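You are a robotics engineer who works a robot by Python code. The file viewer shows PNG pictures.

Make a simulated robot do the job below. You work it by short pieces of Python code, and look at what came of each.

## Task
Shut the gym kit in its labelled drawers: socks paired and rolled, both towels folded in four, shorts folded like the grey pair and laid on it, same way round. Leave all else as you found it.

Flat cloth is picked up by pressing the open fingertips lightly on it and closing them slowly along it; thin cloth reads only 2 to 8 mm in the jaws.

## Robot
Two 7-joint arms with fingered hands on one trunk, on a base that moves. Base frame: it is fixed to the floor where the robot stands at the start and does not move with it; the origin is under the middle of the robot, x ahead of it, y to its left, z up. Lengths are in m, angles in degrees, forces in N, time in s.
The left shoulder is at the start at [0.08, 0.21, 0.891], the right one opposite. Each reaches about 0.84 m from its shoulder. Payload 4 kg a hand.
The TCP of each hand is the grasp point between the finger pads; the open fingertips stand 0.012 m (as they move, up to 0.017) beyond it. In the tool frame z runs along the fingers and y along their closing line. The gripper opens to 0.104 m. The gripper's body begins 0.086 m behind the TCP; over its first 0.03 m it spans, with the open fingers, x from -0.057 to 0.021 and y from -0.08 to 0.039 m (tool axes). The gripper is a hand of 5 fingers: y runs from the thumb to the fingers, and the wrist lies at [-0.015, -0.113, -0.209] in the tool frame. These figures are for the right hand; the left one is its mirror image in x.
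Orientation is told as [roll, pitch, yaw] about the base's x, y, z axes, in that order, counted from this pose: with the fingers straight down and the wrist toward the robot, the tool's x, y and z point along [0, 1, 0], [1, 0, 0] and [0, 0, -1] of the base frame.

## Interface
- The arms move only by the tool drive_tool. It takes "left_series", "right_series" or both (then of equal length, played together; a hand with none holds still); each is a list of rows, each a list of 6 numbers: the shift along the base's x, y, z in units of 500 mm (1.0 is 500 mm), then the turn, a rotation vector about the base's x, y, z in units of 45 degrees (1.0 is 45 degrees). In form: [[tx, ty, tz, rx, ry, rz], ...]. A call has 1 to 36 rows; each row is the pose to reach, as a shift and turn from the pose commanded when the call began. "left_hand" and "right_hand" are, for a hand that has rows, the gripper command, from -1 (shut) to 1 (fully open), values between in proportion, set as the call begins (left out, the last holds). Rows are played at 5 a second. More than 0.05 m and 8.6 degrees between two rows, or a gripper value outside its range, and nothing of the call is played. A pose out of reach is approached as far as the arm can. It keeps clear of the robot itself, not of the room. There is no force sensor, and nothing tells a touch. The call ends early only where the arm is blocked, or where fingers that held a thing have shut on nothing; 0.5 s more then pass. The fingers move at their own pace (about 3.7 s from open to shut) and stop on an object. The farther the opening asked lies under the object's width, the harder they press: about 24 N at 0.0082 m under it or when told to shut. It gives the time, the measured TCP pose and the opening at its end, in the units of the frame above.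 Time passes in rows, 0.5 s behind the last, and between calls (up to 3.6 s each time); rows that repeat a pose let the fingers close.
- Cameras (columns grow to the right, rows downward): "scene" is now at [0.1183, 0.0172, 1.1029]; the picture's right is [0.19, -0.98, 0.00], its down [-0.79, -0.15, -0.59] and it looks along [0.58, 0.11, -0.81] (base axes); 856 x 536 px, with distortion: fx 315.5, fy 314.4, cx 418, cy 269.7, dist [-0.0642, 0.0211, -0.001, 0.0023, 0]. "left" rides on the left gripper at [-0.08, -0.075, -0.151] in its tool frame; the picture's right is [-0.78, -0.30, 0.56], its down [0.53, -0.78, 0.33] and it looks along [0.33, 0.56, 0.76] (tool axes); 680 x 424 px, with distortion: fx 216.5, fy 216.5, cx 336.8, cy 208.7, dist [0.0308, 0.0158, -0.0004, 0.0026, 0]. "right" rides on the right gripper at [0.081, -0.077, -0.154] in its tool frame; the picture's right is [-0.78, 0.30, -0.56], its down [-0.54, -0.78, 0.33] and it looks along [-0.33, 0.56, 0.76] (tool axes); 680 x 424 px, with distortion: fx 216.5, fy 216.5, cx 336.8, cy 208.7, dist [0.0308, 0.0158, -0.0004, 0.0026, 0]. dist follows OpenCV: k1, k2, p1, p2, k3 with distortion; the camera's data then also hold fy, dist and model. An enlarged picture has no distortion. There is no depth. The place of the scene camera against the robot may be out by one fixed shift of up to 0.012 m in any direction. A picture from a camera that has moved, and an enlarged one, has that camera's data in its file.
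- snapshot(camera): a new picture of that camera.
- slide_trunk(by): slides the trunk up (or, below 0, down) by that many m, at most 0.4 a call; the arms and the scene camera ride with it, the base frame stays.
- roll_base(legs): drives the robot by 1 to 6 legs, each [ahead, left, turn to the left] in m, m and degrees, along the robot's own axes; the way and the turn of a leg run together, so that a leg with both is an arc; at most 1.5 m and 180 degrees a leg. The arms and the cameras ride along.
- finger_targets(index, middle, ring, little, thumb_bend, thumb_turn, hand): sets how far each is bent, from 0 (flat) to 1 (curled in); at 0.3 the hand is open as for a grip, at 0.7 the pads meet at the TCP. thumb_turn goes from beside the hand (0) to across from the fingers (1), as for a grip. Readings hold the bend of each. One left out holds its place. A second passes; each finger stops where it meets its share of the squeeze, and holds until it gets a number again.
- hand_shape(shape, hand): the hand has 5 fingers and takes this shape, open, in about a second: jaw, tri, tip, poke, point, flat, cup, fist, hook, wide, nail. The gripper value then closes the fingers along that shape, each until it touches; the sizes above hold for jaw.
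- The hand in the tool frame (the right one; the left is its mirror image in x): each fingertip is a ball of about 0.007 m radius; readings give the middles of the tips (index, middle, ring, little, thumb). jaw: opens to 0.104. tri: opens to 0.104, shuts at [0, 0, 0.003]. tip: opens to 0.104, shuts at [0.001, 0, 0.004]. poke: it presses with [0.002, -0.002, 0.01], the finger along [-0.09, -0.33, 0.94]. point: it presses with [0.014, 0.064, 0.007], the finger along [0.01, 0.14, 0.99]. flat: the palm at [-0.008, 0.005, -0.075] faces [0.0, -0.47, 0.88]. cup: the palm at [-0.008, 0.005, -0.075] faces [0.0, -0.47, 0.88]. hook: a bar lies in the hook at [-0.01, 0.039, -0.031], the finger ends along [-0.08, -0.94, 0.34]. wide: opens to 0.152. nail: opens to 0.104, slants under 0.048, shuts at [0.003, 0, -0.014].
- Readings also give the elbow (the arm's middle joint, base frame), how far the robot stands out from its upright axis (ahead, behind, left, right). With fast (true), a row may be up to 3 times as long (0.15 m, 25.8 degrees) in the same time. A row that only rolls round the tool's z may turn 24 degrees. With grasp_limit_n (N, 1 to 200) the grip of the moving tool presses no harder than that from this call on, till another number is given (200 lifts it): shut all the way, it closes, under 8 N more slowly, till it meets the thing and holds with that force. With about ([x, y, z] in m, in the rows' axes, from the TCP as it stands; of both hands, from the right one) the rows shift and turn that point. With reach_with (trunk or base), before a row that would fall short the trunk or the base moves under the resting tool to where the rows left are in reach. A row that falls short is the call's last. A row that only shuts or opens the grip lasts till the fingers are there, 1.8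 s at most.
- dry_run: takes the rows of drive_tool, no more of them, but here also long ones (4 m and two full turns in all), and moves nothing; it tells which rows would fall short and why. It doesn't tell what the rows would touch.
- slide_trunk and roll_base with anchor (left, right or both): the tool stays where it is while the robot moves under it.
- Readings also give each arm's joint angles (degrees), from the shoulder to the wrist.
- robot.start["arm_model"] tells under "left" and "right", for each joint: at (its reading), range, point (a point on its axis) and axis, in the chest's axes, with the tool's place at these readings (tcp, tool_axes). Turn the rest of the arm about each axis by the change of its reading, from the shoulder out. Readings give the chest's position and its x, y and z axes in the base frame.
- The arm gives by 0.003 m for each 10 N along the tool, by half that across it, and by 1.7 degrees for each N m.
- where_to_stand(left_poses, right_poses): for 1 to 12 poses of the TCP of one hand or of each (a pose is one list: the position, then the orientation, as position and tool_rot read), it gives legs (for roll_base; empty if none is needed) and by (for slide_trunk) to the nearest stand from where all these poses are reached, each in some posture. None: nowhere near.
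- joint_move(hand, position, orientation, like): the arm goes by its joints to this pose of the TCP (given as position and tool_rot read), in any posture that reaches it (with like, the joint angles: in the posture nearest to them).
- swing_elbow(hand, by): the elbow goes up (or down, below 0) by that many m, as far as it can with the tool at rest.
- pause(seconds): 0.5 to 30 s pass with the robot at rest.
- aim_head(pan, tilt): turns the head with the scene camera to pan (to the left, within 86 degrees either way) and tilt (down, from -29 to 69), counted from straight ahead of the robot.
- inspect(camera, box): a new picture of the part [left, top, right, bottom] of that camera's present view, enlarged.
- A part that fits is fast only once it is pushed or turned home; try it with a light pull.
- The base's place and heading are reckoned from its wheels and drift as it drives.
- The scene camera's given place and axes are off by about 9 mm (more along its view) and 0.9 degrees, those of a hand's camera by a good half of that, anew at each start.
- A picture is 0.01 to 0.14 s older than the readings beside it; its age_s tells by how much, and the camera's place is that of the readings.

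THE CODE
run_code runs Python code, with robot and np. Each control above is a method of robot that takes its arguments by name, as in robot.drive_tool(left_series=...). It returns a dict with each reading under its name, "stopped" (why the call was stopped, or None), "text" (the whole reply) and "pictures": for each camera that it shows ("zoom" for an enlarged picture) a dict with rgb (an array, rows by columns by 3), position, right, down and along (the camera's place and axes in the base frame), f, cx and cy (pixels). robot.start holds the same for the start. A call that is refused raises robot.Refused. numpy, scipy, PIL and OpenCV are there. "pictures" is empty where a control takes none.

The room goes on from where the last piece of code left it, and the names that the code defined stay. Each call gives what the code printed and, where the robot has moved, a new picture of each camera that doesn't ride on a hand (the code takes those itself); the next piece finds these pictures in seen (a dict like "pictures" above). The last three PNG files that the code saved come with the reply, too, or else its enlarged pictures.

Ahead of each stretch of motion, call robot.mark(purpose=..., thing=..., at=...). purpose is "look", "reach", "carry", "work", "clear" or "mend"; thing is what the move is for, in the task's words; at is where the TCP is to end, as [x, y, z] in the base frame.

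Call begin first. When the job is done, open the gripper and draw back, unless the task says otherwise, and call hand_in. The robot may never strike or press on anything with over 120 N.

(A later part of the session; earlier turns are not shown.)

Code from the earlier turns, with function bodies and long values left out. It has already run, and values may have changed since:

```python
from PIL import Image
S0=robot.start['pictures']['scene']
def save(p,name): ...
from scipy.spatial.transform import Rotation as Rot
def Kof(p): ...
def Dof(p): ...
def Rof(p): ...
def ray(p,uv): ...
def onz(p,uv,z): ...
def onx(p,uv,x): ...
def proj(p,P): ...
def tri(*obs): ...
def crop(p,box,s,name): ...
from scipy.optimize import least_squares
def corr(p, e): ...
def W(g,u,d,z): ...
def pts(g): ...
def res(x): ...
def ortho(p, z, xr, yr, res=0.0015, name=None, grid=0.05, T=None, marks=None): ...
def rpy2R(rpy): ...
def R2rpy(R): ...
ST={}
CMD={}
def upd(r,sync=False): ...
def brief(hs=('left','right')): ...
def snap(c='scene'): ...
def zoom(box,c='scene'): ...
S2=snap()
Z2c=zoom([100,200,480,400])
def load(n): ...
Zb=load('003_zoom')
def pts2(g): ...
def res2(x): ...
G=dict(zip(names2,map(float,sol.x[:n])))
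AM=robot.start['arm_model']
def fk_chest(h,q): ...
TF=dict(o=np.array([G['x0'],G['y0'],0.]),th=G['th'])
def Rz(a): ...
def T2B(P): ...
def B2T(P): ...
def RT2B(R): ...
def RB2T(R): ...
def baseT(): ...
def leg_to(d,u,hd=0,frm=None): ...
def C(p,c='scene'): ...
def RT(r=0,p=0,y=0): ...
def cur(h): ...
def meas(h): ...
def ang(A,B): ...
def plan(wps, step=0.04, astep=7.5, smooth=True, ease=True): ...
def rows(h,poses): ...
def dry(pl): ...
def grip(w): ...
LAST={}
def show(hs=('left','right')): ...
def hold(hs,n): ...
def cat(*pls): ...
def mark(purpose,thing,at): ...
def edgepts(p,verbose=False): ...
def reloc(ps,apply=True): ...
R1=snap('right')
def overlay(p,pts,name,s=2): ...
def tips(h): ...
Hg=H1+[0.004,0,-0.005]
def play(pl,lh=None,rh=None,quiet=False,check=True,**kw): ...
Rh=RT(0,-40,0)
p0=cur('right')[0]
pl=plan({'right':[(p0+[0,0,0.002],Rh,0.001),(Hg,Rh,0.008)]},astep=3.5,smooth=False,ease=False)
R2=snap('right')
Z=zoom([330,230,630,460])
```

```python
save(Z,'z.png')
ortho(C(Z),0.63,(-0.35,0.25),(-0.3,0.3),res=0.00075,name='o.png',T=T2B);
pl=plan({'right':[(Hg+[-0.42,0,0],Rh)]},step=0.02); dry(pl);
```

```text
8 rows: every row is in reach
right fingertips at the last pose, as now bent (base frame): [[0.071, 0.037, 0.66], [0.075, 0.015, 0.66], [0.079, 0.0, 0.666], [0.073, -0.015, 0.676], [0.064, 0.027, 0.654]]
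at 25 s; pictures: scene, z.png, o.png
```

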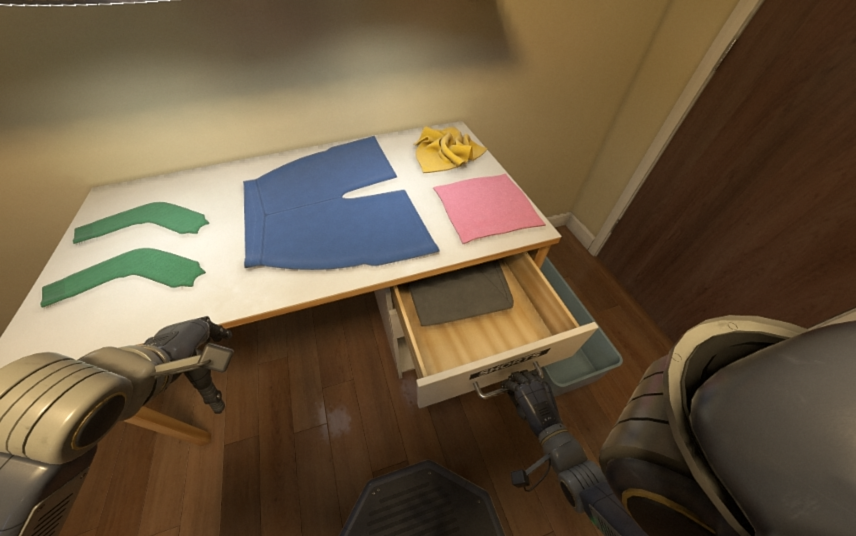

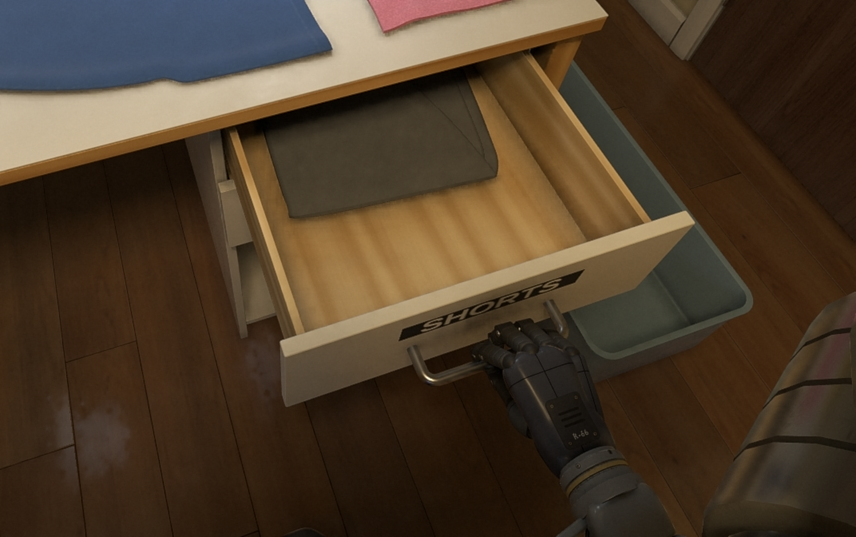

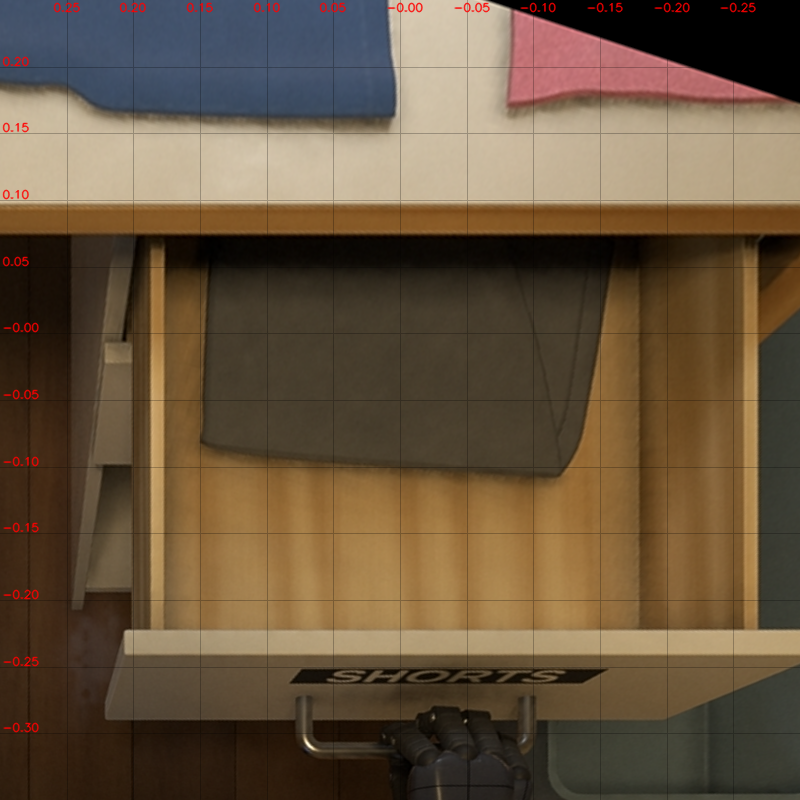

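```python
mark('work','SHORTS drawer',Hg+[-0.40,0,0])
try:
    play(plan({'right':[(Hg+[-0.40,0,0],Rh)]},step=0.014),grasp_limit_n=10)
except RuntimeError as e: print(e)
print(B2T(tips('right')), ST['right_bend'])
R2=snap('right'); save(R2,'r.png')
S4=snap(); Z=zoom([340,230,660,500]); save(Z,'z.png')
ortho(C(Z),0.63,(-0.45,0.15),(-0.3,0.3),res=0.00075,name='o.png',T=T2B);
```

```text
MSG ["right joints allow a turn about the tool's z of: [80.0, -180.0]"]
right t 27.4 T [-0.4291  0.012   0.6578] [ -0.1 -40.1   0.3] err mm [ 2.3 -0.  -1.4] w 0.0032 q [-20.3, -53.2, 11.9, 66.6, 11.8, 61.5, 6.5] elbowT [-0.752  0.022  1.027] chest z 1.1909
[[-0.4209  0.0172  0.6609]
 [-0.4222  0.001   0.6593]
 [-0.421  -0.015   0.6649]
 [-0.4286 -0.0291  0.6753]
 [-0.4325  0.0128  0.6521]] [0.7, 0.7, 0.68, 0.69, 0.71, 1.0]
at 27 s; pictures: scene, r.png, z.png, o.png
```

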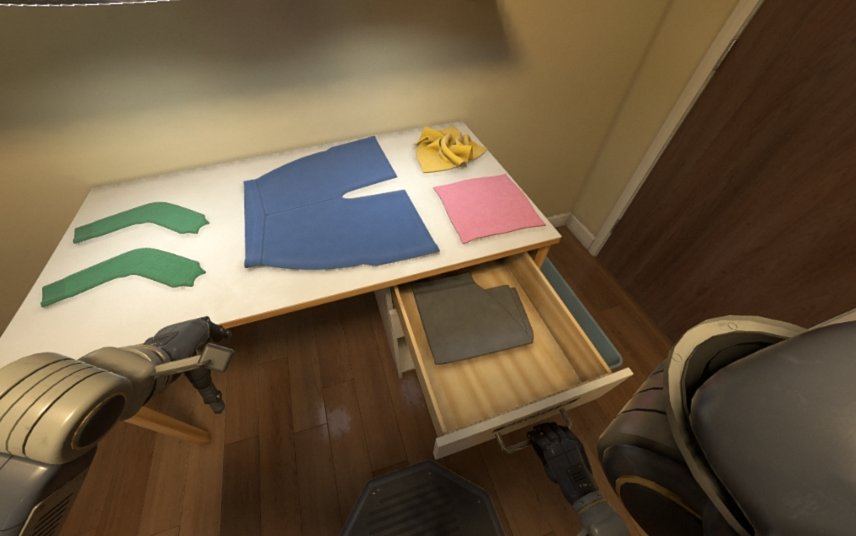

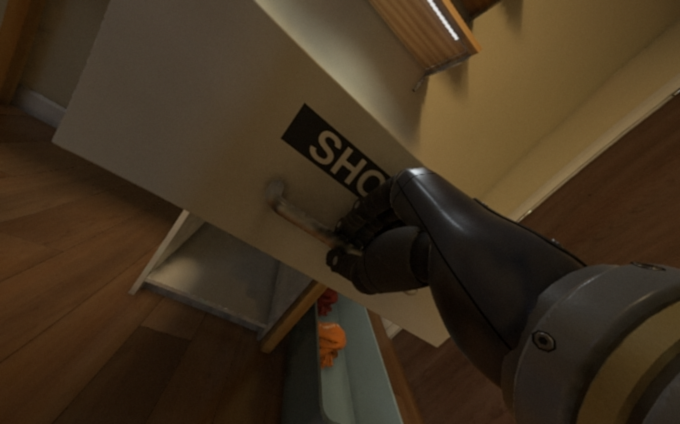

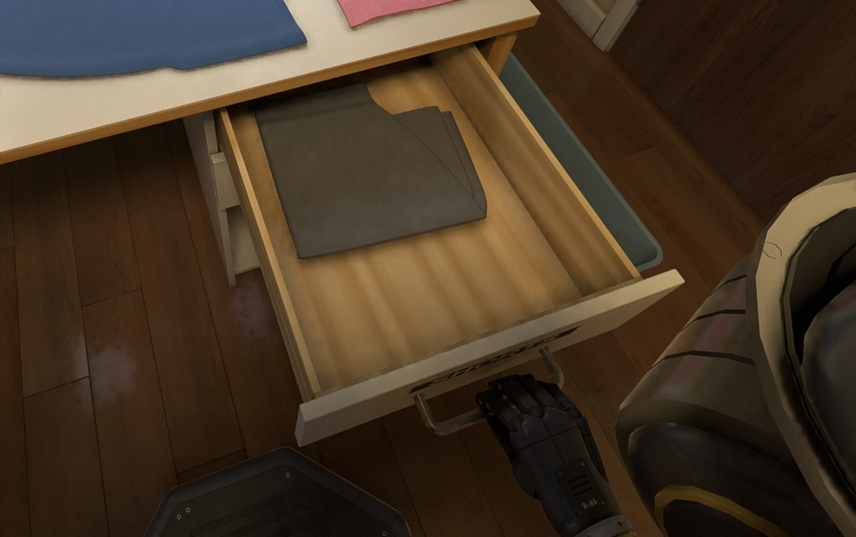

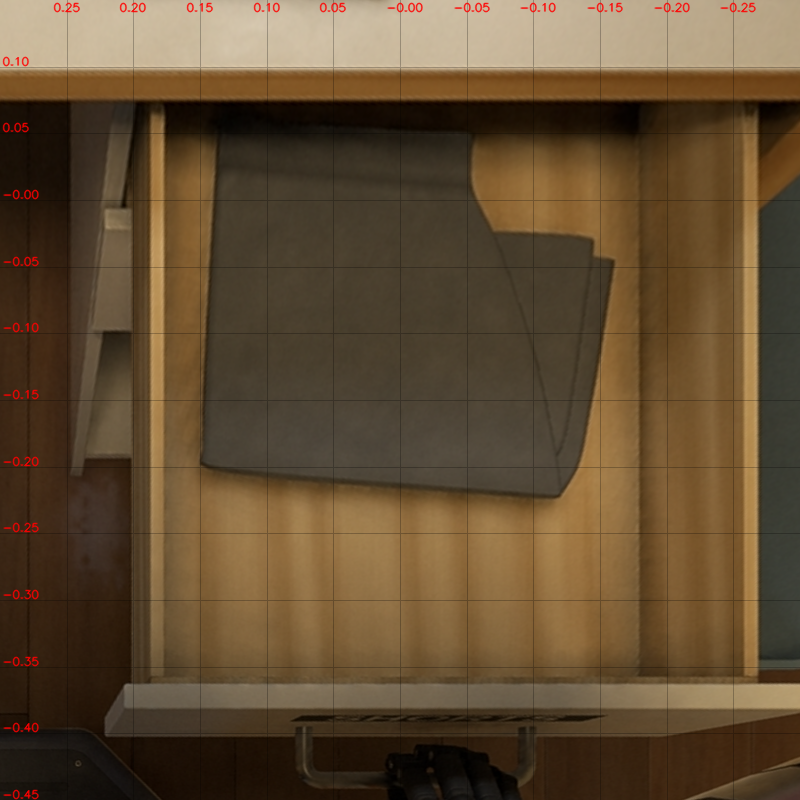

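```python
Zg=zoom([400,255,545,375])
def enh(im,name,lo=0.5,hi=99.5):
    g=np.asarray(im).astype(float); a,b=np.percentile(g,lo),np.percentile(g,hi)
    Image.fromarray(np.clip((g-a)/(b-a)*255,0,255).astype(np.uint8)).save(name)
g=np.asarray(Zg['rgb']).astype(float)
Image.fromarray(np.clip((g/110)**0.9*255,0,255).astype(np.uint8)).save('g1.png')
raw=ortho(C(Zg),0.635,(-0.28,0.1),(-0.2,0.2),res=0.0004,T=T2B)
Image.fromarray(np.clip((raw/110.)**0.9*255,0,255).astype(np.uint8)).save('g2.png')
```

```text
at 27 s; pictures: g1.png, g2.png
```

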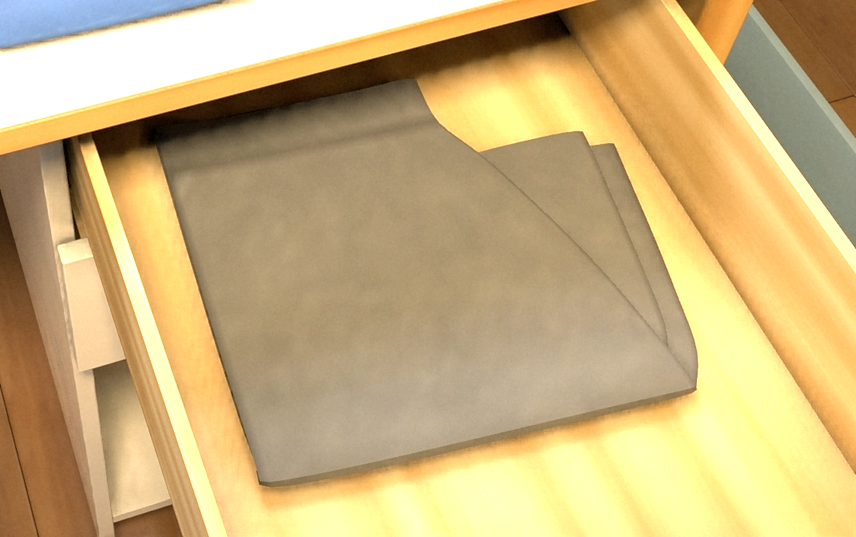

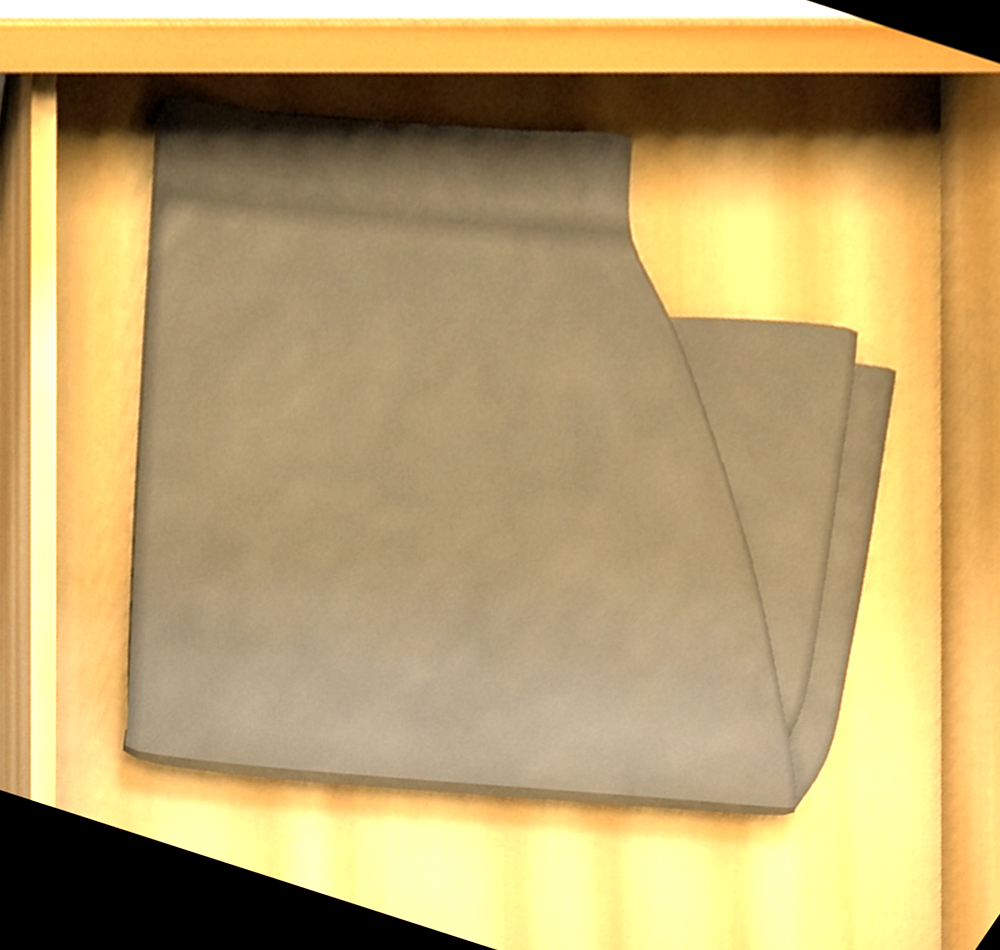

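```python
q=np.array(AM['right']['at'])
for q4 in (2,10,15,20,25,30,40,120,140,147):
    qq=q.copy(); qq[3]=q4; _,_,P=fk_chest('right',qq); print(q4,np.linalg.norm(P[5]-P[1]).round(4),end='; ')
print()
def ik(h,pT,RTm,base,zc,q0,wreg=1e-3):
    # base=(d,u,heading) in the table frame
    Rb=Rz(np.radians(base[2])); p=Rb.T@(np.array(pT)-np.array([base[0],base[1],zc])); R=Rb.T@RTm
    rg=np.array(AM[h]['range']); q0=np.clip(np.array(q0,float),rg[:,0]+1.01,rg[:,1]-1.01)
    def f(q):
        t,Rr,_=fk_chest(h,q); return np.r_[(t-p)*100,Rot.from_matrix(Rr@R.T).as_rotvec()*20,(q-q0)*wreg]
    s=least_squares(f,q0,bounds=(rg[:,0]+1,rg[:,1]-1)); t,Rr,P=fk_chest(h,s.x)
    return s.x.round(0),round(float(np.linalg.norm(t-p)),4),(Rb@P[3]+[base[0],base[1],zc]).round(3)
def wdist(h,pT,RTm,base,zc):
    Rb=Rz(np.radians(base[2])); sh=Rb@np.array([0.0785,0.21 if h=='left' else -0.21,0])+[base[0],base[1],zc]
    w=np.array(pT)+RTm@np.array([0.015 if h=='left' else -0.015,-0.113,-0.209]); return round(float(np.linalg.norm(w-sh)),3)
ortho(C(S4),0.801,(-0.05,0.70),(0.0,0.65),res=0.0008,name='o.png',T=T2B)
for base in [(-0.16,0.45,15),(-0.17,0.45,20),(-0.15,0.45,15),(-0.18,0.44,20)]:
  for zc in (1.19,1.12):
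    print(base,zc,wdist('right',[0.607,0.135,0.809],RT(0,0,0),base,zc),wdist('left',[0.475,0.54,0.809],RT(0,0,0),base,zc))
```

```text
2 0.5992; 10 0.5942; 15 0.5896; 20 0.5839; 25 0.5771; 30 0.5692; 40 0.5501; 120 0.2653; 140 0.1676; 147 0.132; 
(-0.16, 0.45, 15) 1.19 0.571 0.542
(-0.16, 0.45, 15) 1.12 0.554 0.524
(-0.17, 0.45, 20) 1.19 0.569 0.57
(-0.17, 0.45, 20) 1.12 0.552 0.553
(-0.15, 0.45, 15) 1.19 0.562 0.533
(-0.15, 0.45, 15) 1.12 0.544 0.515
(-0.18, 0.44, 20) 1.19 0.575 0.577
(-0.18, 0.44, 20) 1.12 0.559 0.56
at 27 s; pictures: o.png
```

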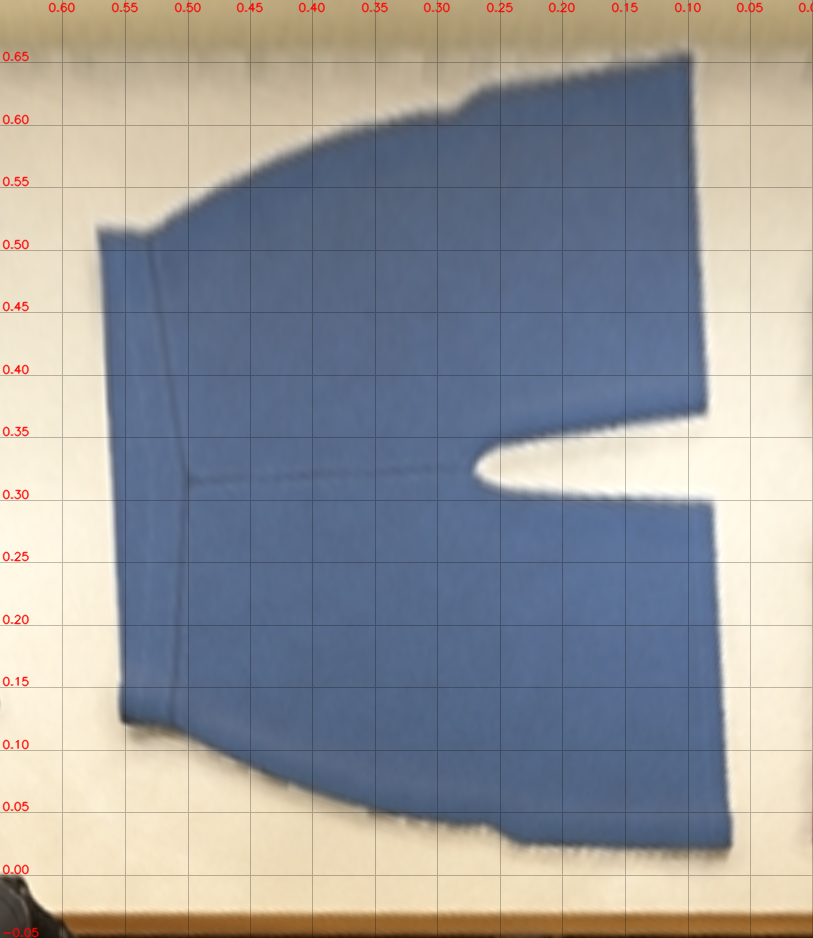

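```python
TF1=dict(TF); TF0=dict(o=np.array([G['x0'],G['y0'],0.]),th=G['th'])
def toT(p,c='scene',tf=None):
    # camera expressed in the table frame
    tf=tf or TF; q=C(p,c); R=Rz(-tf['th']); q['position']=R@(q['position']-tf['o'])
    for k in('right','down','along'): q[k]=R@q[k]
    return q
t0,t2,t4=toT(S0,tf=TF0),toT(S2,tf=TF0),toT(S4)
print('skirting foot',[onz(t0,uv,0).round(3) for uv in [(620,234),(100,228)]], onz(t2,(680,432),0).round(3))
print('bracket',tri((t2,(612,150)),(toT(R1,'right'),(401,129))), 'shelf corner',tri((t2,(676,130)),(toT(R1,'right'),(492,74))))
Zs=zoom([230,120,460,290])
a,b=toT(Zb,tf=TF0),toT(Z2c,tf=TF0)
print('waist near',tri((a,(72,320)),(b,(435,308))))
print('hem near',tri((a,(744,431)),(b,(786,470))))
```

```text
skirting foot [array([ 0.661, -0.957,  0.   ]), array([0.659, 1.681, 0.   ])] [ 0.626 -0.943  0.   ]
bracket (array([ 0.6667, -0.2664,  1.1963]), [0.0035, 0.0035]) shelf corner (array([ 0.3225, -0.2713,  1.3166]), [0.0017, 0.0017])
waist near (array([0.1131, 0.5396, 0.8203]), [0.0019, 0.0019])
hem near (array([0.0227, 0.0641, 0.8006]), [0.0003, 0.0003])
at 27 s; pictures: 061_zoom.png
```

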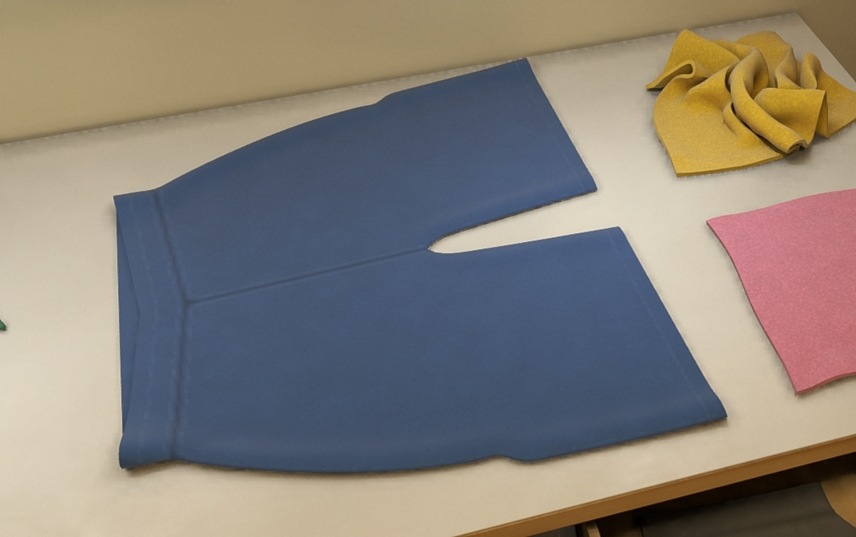

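```python
def rel(pT,RTm,base):
    # pose now that becomes (pT,RTm) once the base stands at 'base'
    b=baseT(); Rd=Rz(np.radians(b[2]-base[2]))
    return Rd@(np.array(pT)-[base[0],base[1],0])+[b[0],b[1],0], Rd@RTm
BF=(-0.147,0.495,15)
pr=rel([0.52,0.15,0.92],RT(0,0,-8),BF); plf=rel([0.41,0.54,0.92],RT(0,0,0),BF)
print(pr[0],plf[0])
upd({},False); p0=meas('right')[0]; l0,Rl0=cur('left')
CMD['right']=CMD['right']
pl=plan({'right':[(Hg+[-0.398,0,0],Rh,0.0004),([-0.455,0.01,0.69],Rh,0.02),([-0.45,0.0,0.79],RT(0,-35,0)),([-0.33,-0.01,0.88],RT(0,-20,-8)),pr],
         'left':[(l0,Rl0),(l0,Rl0),(l0+[0.0,0,0.0],Rl0),(l0+[0.04,-0.04,0.0],Rl0),plf]},step=0.045)
dry(pl);
```

```text
[-0.0387 -0.1924  0.92  ] [-0.0432  0.2128  0.92  ]
23 rows: right hand would fall short: row 12, 13, 14, 15, 16, 17, 18, 19, 20, 21, 22, 23 (row 12: joint 2, 6 at its end (1 is at the shoulder); short by 0.038 m and 4.0 degrees; another posture of the arm reaches the last pose; with reach_with the robot looks for a place from which the rows are in reach)
left fingertips at the last pose, as now bent (base frame): [[0.493, 0.279, 0.918], [0.496, 0.296, 0.917], [0.498, 0.312, 0.921], [0.497, 0.328, 0.94], [0.377, 0.296, 0.918]]
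right fingertips at the last pose, as now bent (base frame): [[0.517, -0.105, 0.917], [0.512, -0.121, 0.917], [0.513, -0.137, 0.92], [0.51, -0.152, 0.933], [0.503, -0.106, 0.918]]
at 27 s; pictures: scene
```

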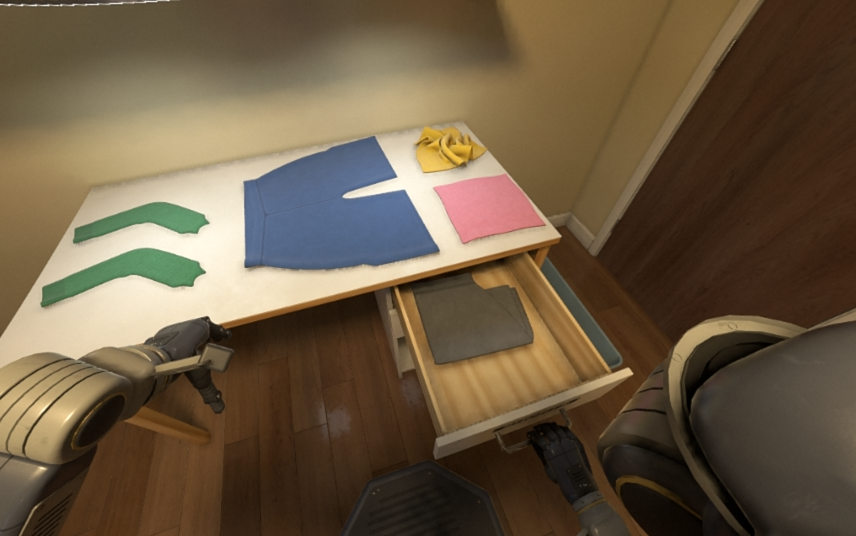

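```python
def mk(mid):
    return plan({'right':[(Hg+[-0.398,0,0],Rh,0.0004),([-0.457,0.01,0.69],RT(0,-43,0),0.02)]+mid+[pr],
         'left':[(l0,Rl0),(l0,Rl0),(l0,Rl0),(l0+[0.04,-0.1,0.0],Rl0),plf]},step=0.045)
for mid in ([([-0.45,-0.06,0.80],RT(0,-55,0)),([-0.28,-0.12,0.87],RT(0,-45,-8))],
            [([-0.45,-0.10,0.80],RT(0,-45,-15)),([-0.28,-0.15,0.87],RT(0,-35,-15))],
            [([-0.45,-0.04,0.80],RT(0,-60,0)),([-0.26,-0.08,0.86],RT(0,-50,-8))]):
    dry(mk(mid))
```

```text
24 rows: right hand would fall short: row 24 (row 24: joint 1, 2 at its end (1 is at the shoulder); short by 0.006 m and 1.0 degrees; another posture of the arm reaches the last pose; with reach_with the robot looks for a place from which the rows are in reach)
left fingertips at the last pose, as now bent (base frame): [[0.493, 0.279, 0.918], [0.496, 0.296, 0.917], [0.498, 0.312, 0.921], [0.497, 0.328, 0.94], [0.377, 0.296, 0.918]]
right fingertips at the last pose, as now bent (base frame): [[0.517, -0.105, 0.917], [0.512, -0.121, 0.917], [0.513, -0.137, 0.92], [0.51, -0.152, 0.933], [0.503, -0.106, 0.918]]
25 rows: right hand would fall short: row 25 (row 25: joint 1, 2 at its end (1 is at the shoulder); short by 0.007 m and 1.0 degrees; another posture of the arm reaches the last pose; with reach_with the robot looks for a place from which the rows are in reach)
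left fingertips at the last pose, as now bent (base frame): [[0.493, 0.279, 0.918], [0.496, 0.296, 0.917], [0.498, 0.312, 0.921], [0.497, 0.328, 0.94], [0.377, 0.296, 0.918]]
right fingertips at the last pose, as now bent (base frame): [[0.517, -0.105, 0.917], [0.512, -0.121, 0.917], [0.513, -0.137, 0.92], [0.51, -0.152, 0.933], [0.503, -0.106, 0.918]]
26 rows: right hand would fall short: row 26 (row 26: joint 1, 2 at its end (1 is at the shoulder); short by 0.006 m and 1.0 degrees; another posture of the arm reaches the last pose; with reach_with the robot looks for a place from which the rows are in reach)
left fingertips at the last pose, as now bent (base frame): [[0.493, 0.279, 0.918], [0.496, 0.296, 0.917], [0.498, 0.312, 0.921], [0.497, 0.328, 0.94], [0.377, 0.296, 0.918]]
right fingertips at the last pose, as now bent (base frame): [[0.517, -0.105, 0.917], [0.512, -0.121, 0.917], [0.513, -0.137, 0.92], [0.51, -0.152, 0.933], [0.503, -0.106, 0.918]]
at 27 s; pictures: scene
```

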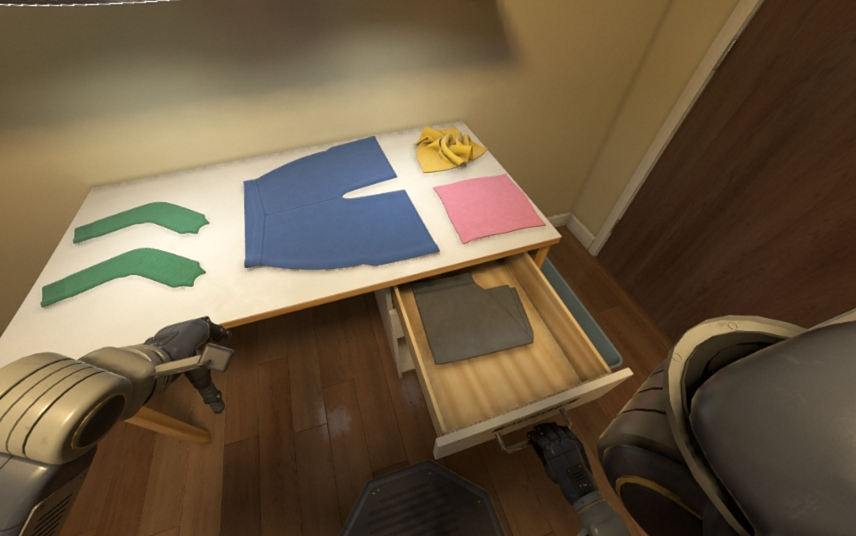

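```python
def ok(pl):
    n=len(next(iter(pl.values()))); idx=list(range(n)) if n<=36 else list(np.linspace(0,n-1,36).round().astype(int))
    t=robot.dry_run(**{h+'_series':rows(h,[v[i] for i in idx]) for h,v in pl.items()})['text']; return str(n)+' rows: '+' | '.join(l[:230] for l in t.split('\n') if 'fingertips' not in l)
pin=rel([0.605,0.14,0.81],RT(0,0,-8),BF)
def mk(mid,extra=False):
    n=len(mid)
    return plan({'right':[(Hg+[-0.398,0,0],Rh,0.0004),([-0.457,0.01,0.69],RT(0,-43,0),0.02)]+mid+[pr]+([pin] if extra else [])},step=0.045)
for mid in ([([-0.45,0.02,0.80],RT(0,-58,0)),([-0.28,0.06,0.85],RT(0,-55,0)),([-0.10,0.04,0.87],RT(0,-45,-5))],
            [([-0.45,0.0,0.80],RT(0,-60,0)),([-0.28,0.0,0.85],RT(0,-60,-10)),([-0.10,-0.04,0.87],RT(0,-45,-15))],
            [([-0.45,0.04,0.80],RT(0,-60,0)),([-0.28,0.10,0.85],RT(0,-60,0)),([-0.10,0.10,0.87],RT(0,-45,0))],
            ):
    print(ok(mk(mid,True)))
print(ik('right',*pr,baseT(),1.19,[20,50,-20,90,0,-70,20]))
print(ik('right',*pin,baseT(),1.19,[20,50,-20,90,0,-70,20]))
```

```text
33 rows: right hand would fall short: row 29, 30, 31, 32, 33 (row 29: joint 1, 2 at its end (1 is at the shoulder); short by 0.007 m and 2.0 degrees; another posture of the arm reaches the last pose; with reach_with the robot looks for a p
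33 rows: every row is in reach
37 rows: every row is in reach
(array([ 43.,  46., -12.,  74.,  14., -82.,  -6.]), 0.0, array([-0.37 , -0.037,  0.967]))
(array([ 37.,  55., -12.,  34.,  16., -52., -10.]), 0.0, array([-0.33 , -0.043,  1.004]))
at 27 s; pictures: scene
```

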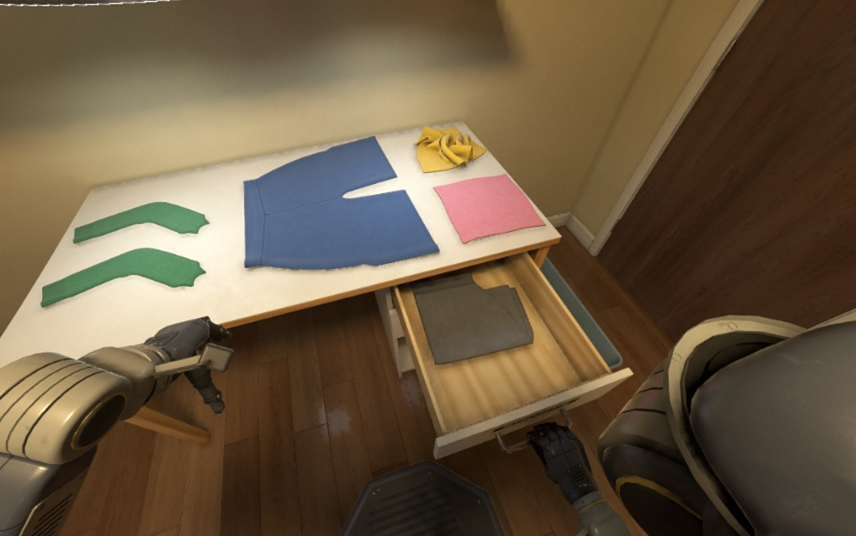

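```python
pl=plan({'right':[(Hg+[-0.398,0,0],Rh,0.0005),([-0.457,0.01,0.69],RT(0,-43,0),0.02),([-0.45,0.0,0.81],RT(0,-60,0)),([-0.28,0.0,0.855],RT(0,-60,-10)),([-0.10,-0.04,0.875],RT(0,-45,-15)),pr],
         'left':[(l0,Rl0),(l0,Rl0),(l0,Rl0),(l0+[0.02,-0.04,0.0],Rl0),(l0+[0.09,-0.16,-0.01],RT(0,0,-8)),plf]},step=0.045)
print(ok(pl))
mark('clear','SHORTS drawer handle',pr[0])
play(pl,lh=0.055,rh=0.055,grasp_limit_n=200)
```

```text
28 rows: every row is in reach
MSG ["left joints allow a turn about the tool's z of: [110.0, -90.0]", "right joints allow a turn about the tool's z of: [120.0, -80.0]"]
right t 35.6 T [-0.0385 -0.1936  0.9201] [ -0.3   0.1 -23. ] err mm [ 0.2 -1.2  0.1] w 0.0549 q [6.9, 57.4, 54.2, 74.2, -23.6, -79.6, -37.7] elbowT [-0.268  0.093  1.02 ] chest z 1.1912
left t 35.6 T [-0.0439  0.213   0.9201] [  0.1   0.1 -15. ] err mm [-0.7  0.3  0.1] w 0.055 q [-3.2, 63.2, -65.0, 74.1, 27.6, -80.2, 50.8] elbowT [-0.251  0.53   1.049] chest z 1.1912
at 36 s; pictures: scene
```

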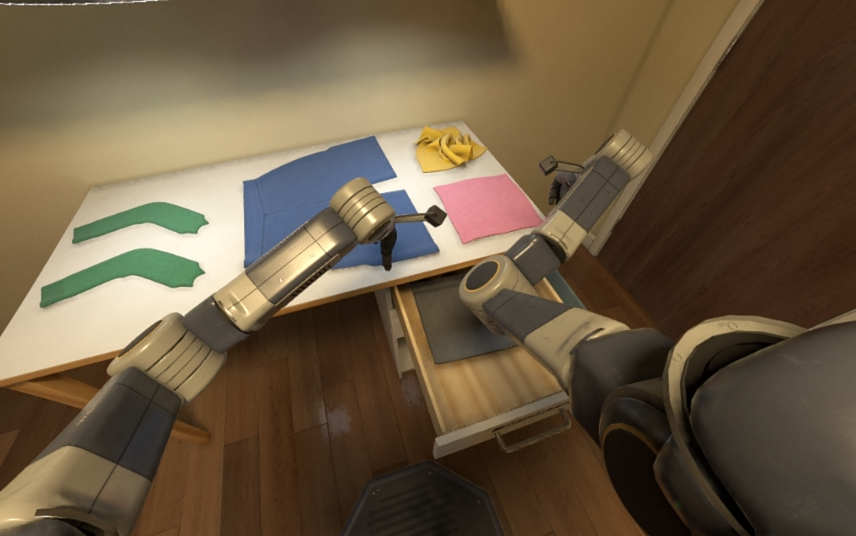

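```python
La=snap('left'); Ra=snap('right'); tLa,tRa=toT(La,'left'),toT(Ra,'right')
save(La,'l.png'); save(Ra,'r.png')
mid=np.array([-0.44,0.485,12.])
legs=[leg_to(*mid),leg_to(*BF,frm=mid)]; print(legs)
mark('reach','shorts',[0.52,0.15,0.92])
r=upd(robot.roll_base(legs=legs),True); print(r['stopped']); print(baseT())
upd(robot.aim_head(pan=-25,tilt=52),True); brief()
S5=snap(); reloc(S5); print(baseT()); show()
```

```text
[[0.16998947678858609, 0.15407050736552533, 12.104010285956994], [0.28727165467186183, -0.05868249556748078, 3.0000000000000004]]
None
[-0.1505  0.4992 15.696 ]
t 40.7 stopped None base [0.284, 0.5552, 25.2] chest [0.2871, 0.557, 1.1912]
  left [0.8258, 0.6961, 0.92] [0.1, 0.1, 9.9] w 0.055 q [-3.2, 63.2, -65.0, 74.1, 27.6, -80.2, 50.8] elbow [0.505, 0.896, 1.049]
  right [1.0028, 0.3302, 0.9199] [-0.3, 0.1, 2.0] w 0.0549 q [6.9, 57.4, 54.2, 74.2, -23.6, -79.6, -37.7] elbow [0.674, 0.493, 1.02]
reloc shift mm [2.9 2.6] deg 0.48 {'F': (13, 0.0), 'R': (14, -0.3), 'L': (19, 4.1)} mad 0.56
[-0.149   0.4979 15.2123]
left t 40.7 T [0.409  0.5427 0.92  ] [ 0.1  0.1 -0.1] err mm [0. 0. 0.] w 0.055 q [-3.2, 63.2, -65.0, 74.1, 27.6, -80.2, 50.8] elbowT [0.128 0.795 1.049] chest z 1.1912
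right t 40.7 T [0.5199 0.1516 0.9199] [-0.3  0.1 -8. ] err mm [0. 0. 0.] w 0.0549 q [6.9, 57.4, 54.2, 74.2, -23.6, -79.6, -37.7] elbowT [0.224 0.369 1.02 ] chest z 1.1912
at 41 s; pictures: scene, l.png, r.png
```

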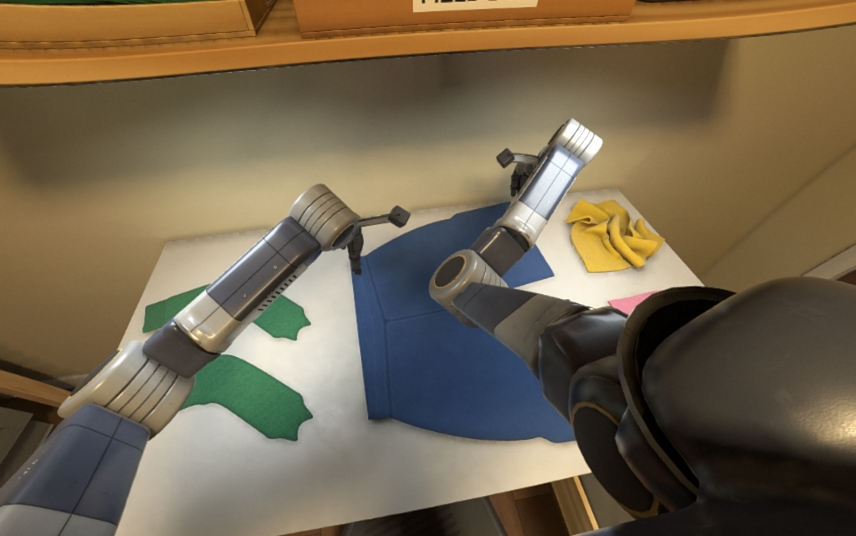

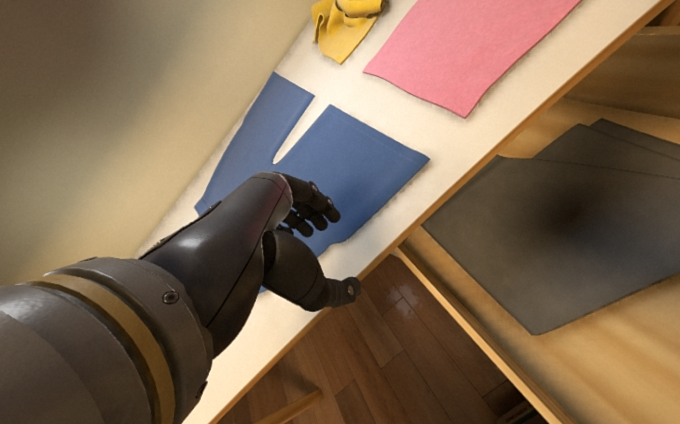

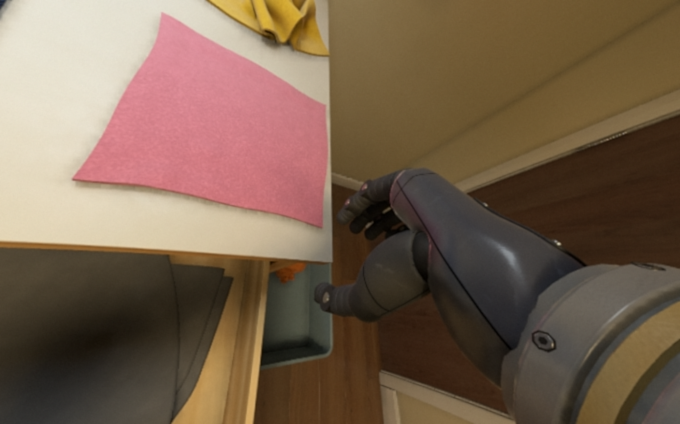

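```python
Lb=snap('left'); Rb_=snap('right'); tL,tR=toT(Lb,'left'),toT(Rb_,'right')
def two(ims,name):
    h=max(i.shape[0] for i in ims); Image.fromarray(np.hstack([np.pad(i,((0,h-i.shape[0]),(0,6),(0,0))) for i in ims])).save(name)
two([Lb['rgb'],Rb_['rgb']],'lr.png')
ortho(tL,0.801,(0.25,0.70),(0.0,0.70),res=0.0008,name='ol.png'); ortho(tR,0.801,(0.25,0.70),(-0.3,0.40),res=0.0008,name='or.png')
gr=np.array([0.607,0.138,0.809]); gl=np.array([0.474,0.535,0.809]); Rr=RT(0,0,-3); Rl=RT(0,0,0)
pl=plan({'right':[(gr+[0,0,0.04],Rr),(gr,Rr),(gr+[-0.10,0,0.10],Rr),([0.33,0.125,0.95],Rr),([0.15,0.115,0.90],Rr),([0.06,0.11,0.83],Rr)],
         'left':[(gl+[0,0,0.04],Rl),(gl,Rl),(gl+[-0.05,0,0.07],Rl),([0.31,0.53,0.92],Rl),([0.20,0.525,0.88],Rl),([0.15,0.52,0.83],Rl)]})
print(ok(pl)); print([ (i+1,p[0].round(2)) for i,p in enumerate(pl['right'])][12:])
```

```text
22 rows: every row is in reach
[(13, array([0.34, 0.13, 0.95])), (14, array([0.31, 0.12, 0.95])), (15, array([0.27, 0.12, 0.94])), (16, array([0.23, 0.12, 0.93])), (17, array([0.2 , 0.12, 0.92])), (18, array([0.16, 0.12, 0.91])), (19, array([0.13, 0.11, 0.89])), (20, array([0.1 , 0.11, 0.87])), (21, array([0.07, 0.11, 0.84])), (22, array([0.06, 0.11, 0.83]))]
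at 41 s; pictures: scene, lr.png, ol.png, or.png
```

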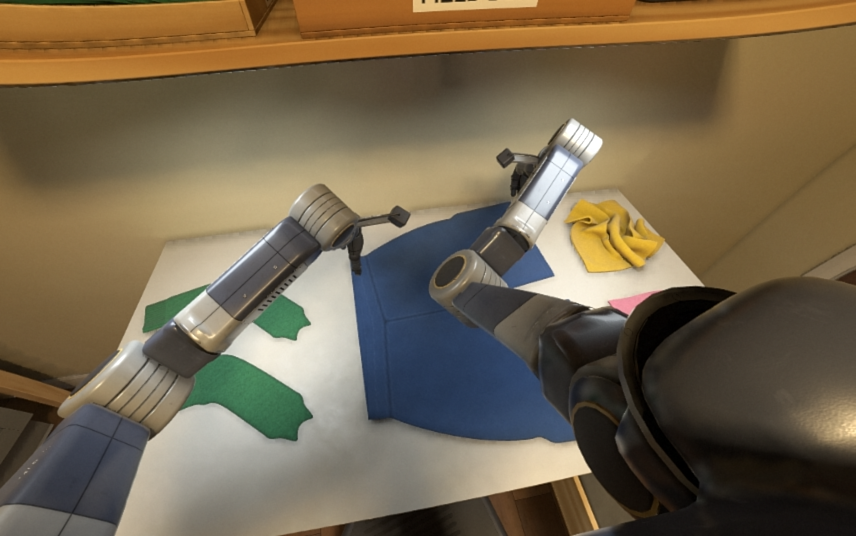

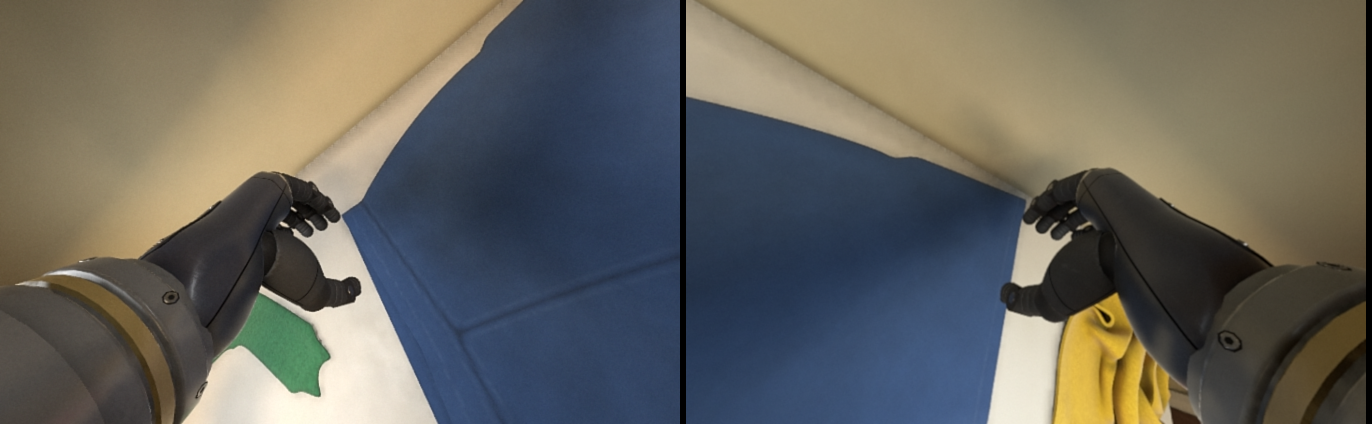

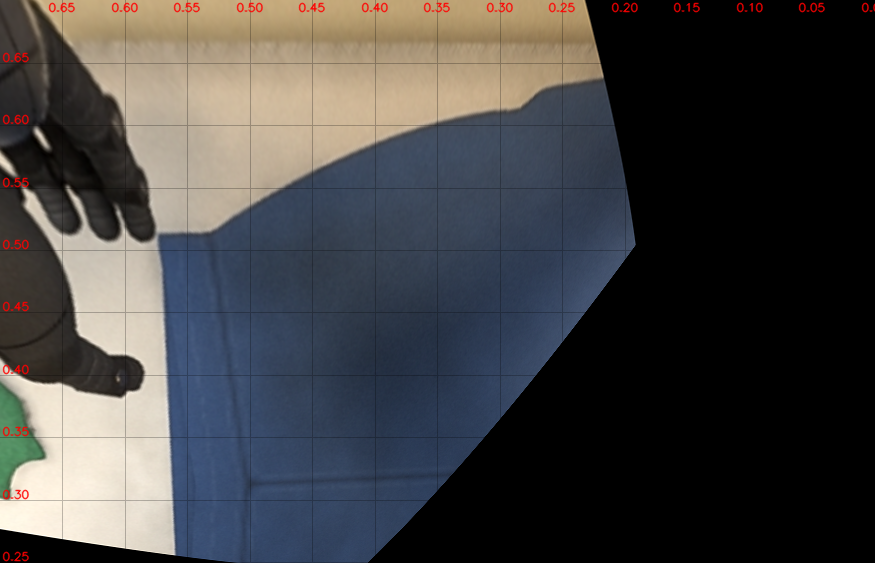

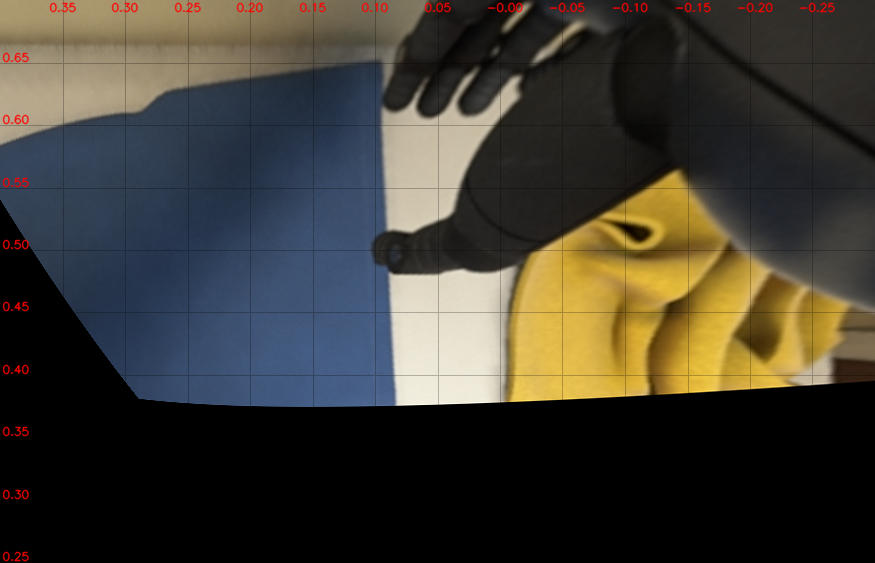

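```python
gr=np.array([0.608,0.136,0.811]); gl=np.array([0.476,0.535,0.811])
mark('reach','shorts',gr)
pl=plan({'right':[(gr+[-0.004,0,0.035],Rr),(gr,Rr,0.015)],'left':[(gl+[-0.002,0,0.035],Rl),(gl,Rl,0.015)]})
play(pl)
def ft(hs=('left','right')):
    for h in hs: print(h,'tips',B2T(tips(h)).round(4).tolist(),'bend',ST[h+'_bend'])
ft()
def hands(name='lr.png',z=False):
    global Lb,Rb_,tL,tR
    Lb=snap('left'); Rb_=snap('right'); tL,tR=toT(Lb,'left'),toT(Rb_,'right'); two([Lb['rgb'],Rb_['rgb']],name)
    if z: two([zoom([240,150,440,330],'left')['rgb'],zoom([240,150,440,330],'right')['rgb']],'lrz.png')
hands(z=True)
```

```text
MSG ["left joints allow a turn about the tool's z of: [60.0, -40.0]", "right joints allow a turn about the tool's z of: [60.0, -20.0]"]
right t 42.5 T [0.608  0.1359 0.8131] [-0.1  0.  -3.2] err mm [-0.  -0.1  2.1] w 0.0553 q [23.2, 62.7, 50.6, 30.7, -22.4, -52.1, -36.7] elbowT [0.243 0.296 1.042] chest z 1.1906
left t 42.5 T [0.4763 0.535  0.8136] [ 0.1 -0.1 -0.1] err mm [ 0.3 -0.   2.6] w 0.0553 q [-14.2, 61.6, -65.3, 43.1, 27.1, -56.4, 46.7] elbowT [0.132 0.746 1.041] chest z 1.1906
left tips [[0.5106, 0.5287, 0.8095], [0.511, 0.5465, 0.8101], [0.5117, 0.5622, 0.8137], [0.5137, 0.5779, 0.826], [0.4409, 0.535, 0.8108]] bend [0.49, 0.49, 0.49, 0.49, 0.49, 1.0]
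right tips [[0.643, 0.1398, 0.8089], [0.6416, 0.1229, 0.8094], [0.6418, 0.1066, 0.8127], [0.6423, 0.0908, 0.8257], [0.5726, 0.1379, 0.8095]] bend [0.49, 0.49, 0.49, 0.49, 0.49, 1.0]
at 43 s; pictures: scene, lr.png, lrz.png
```

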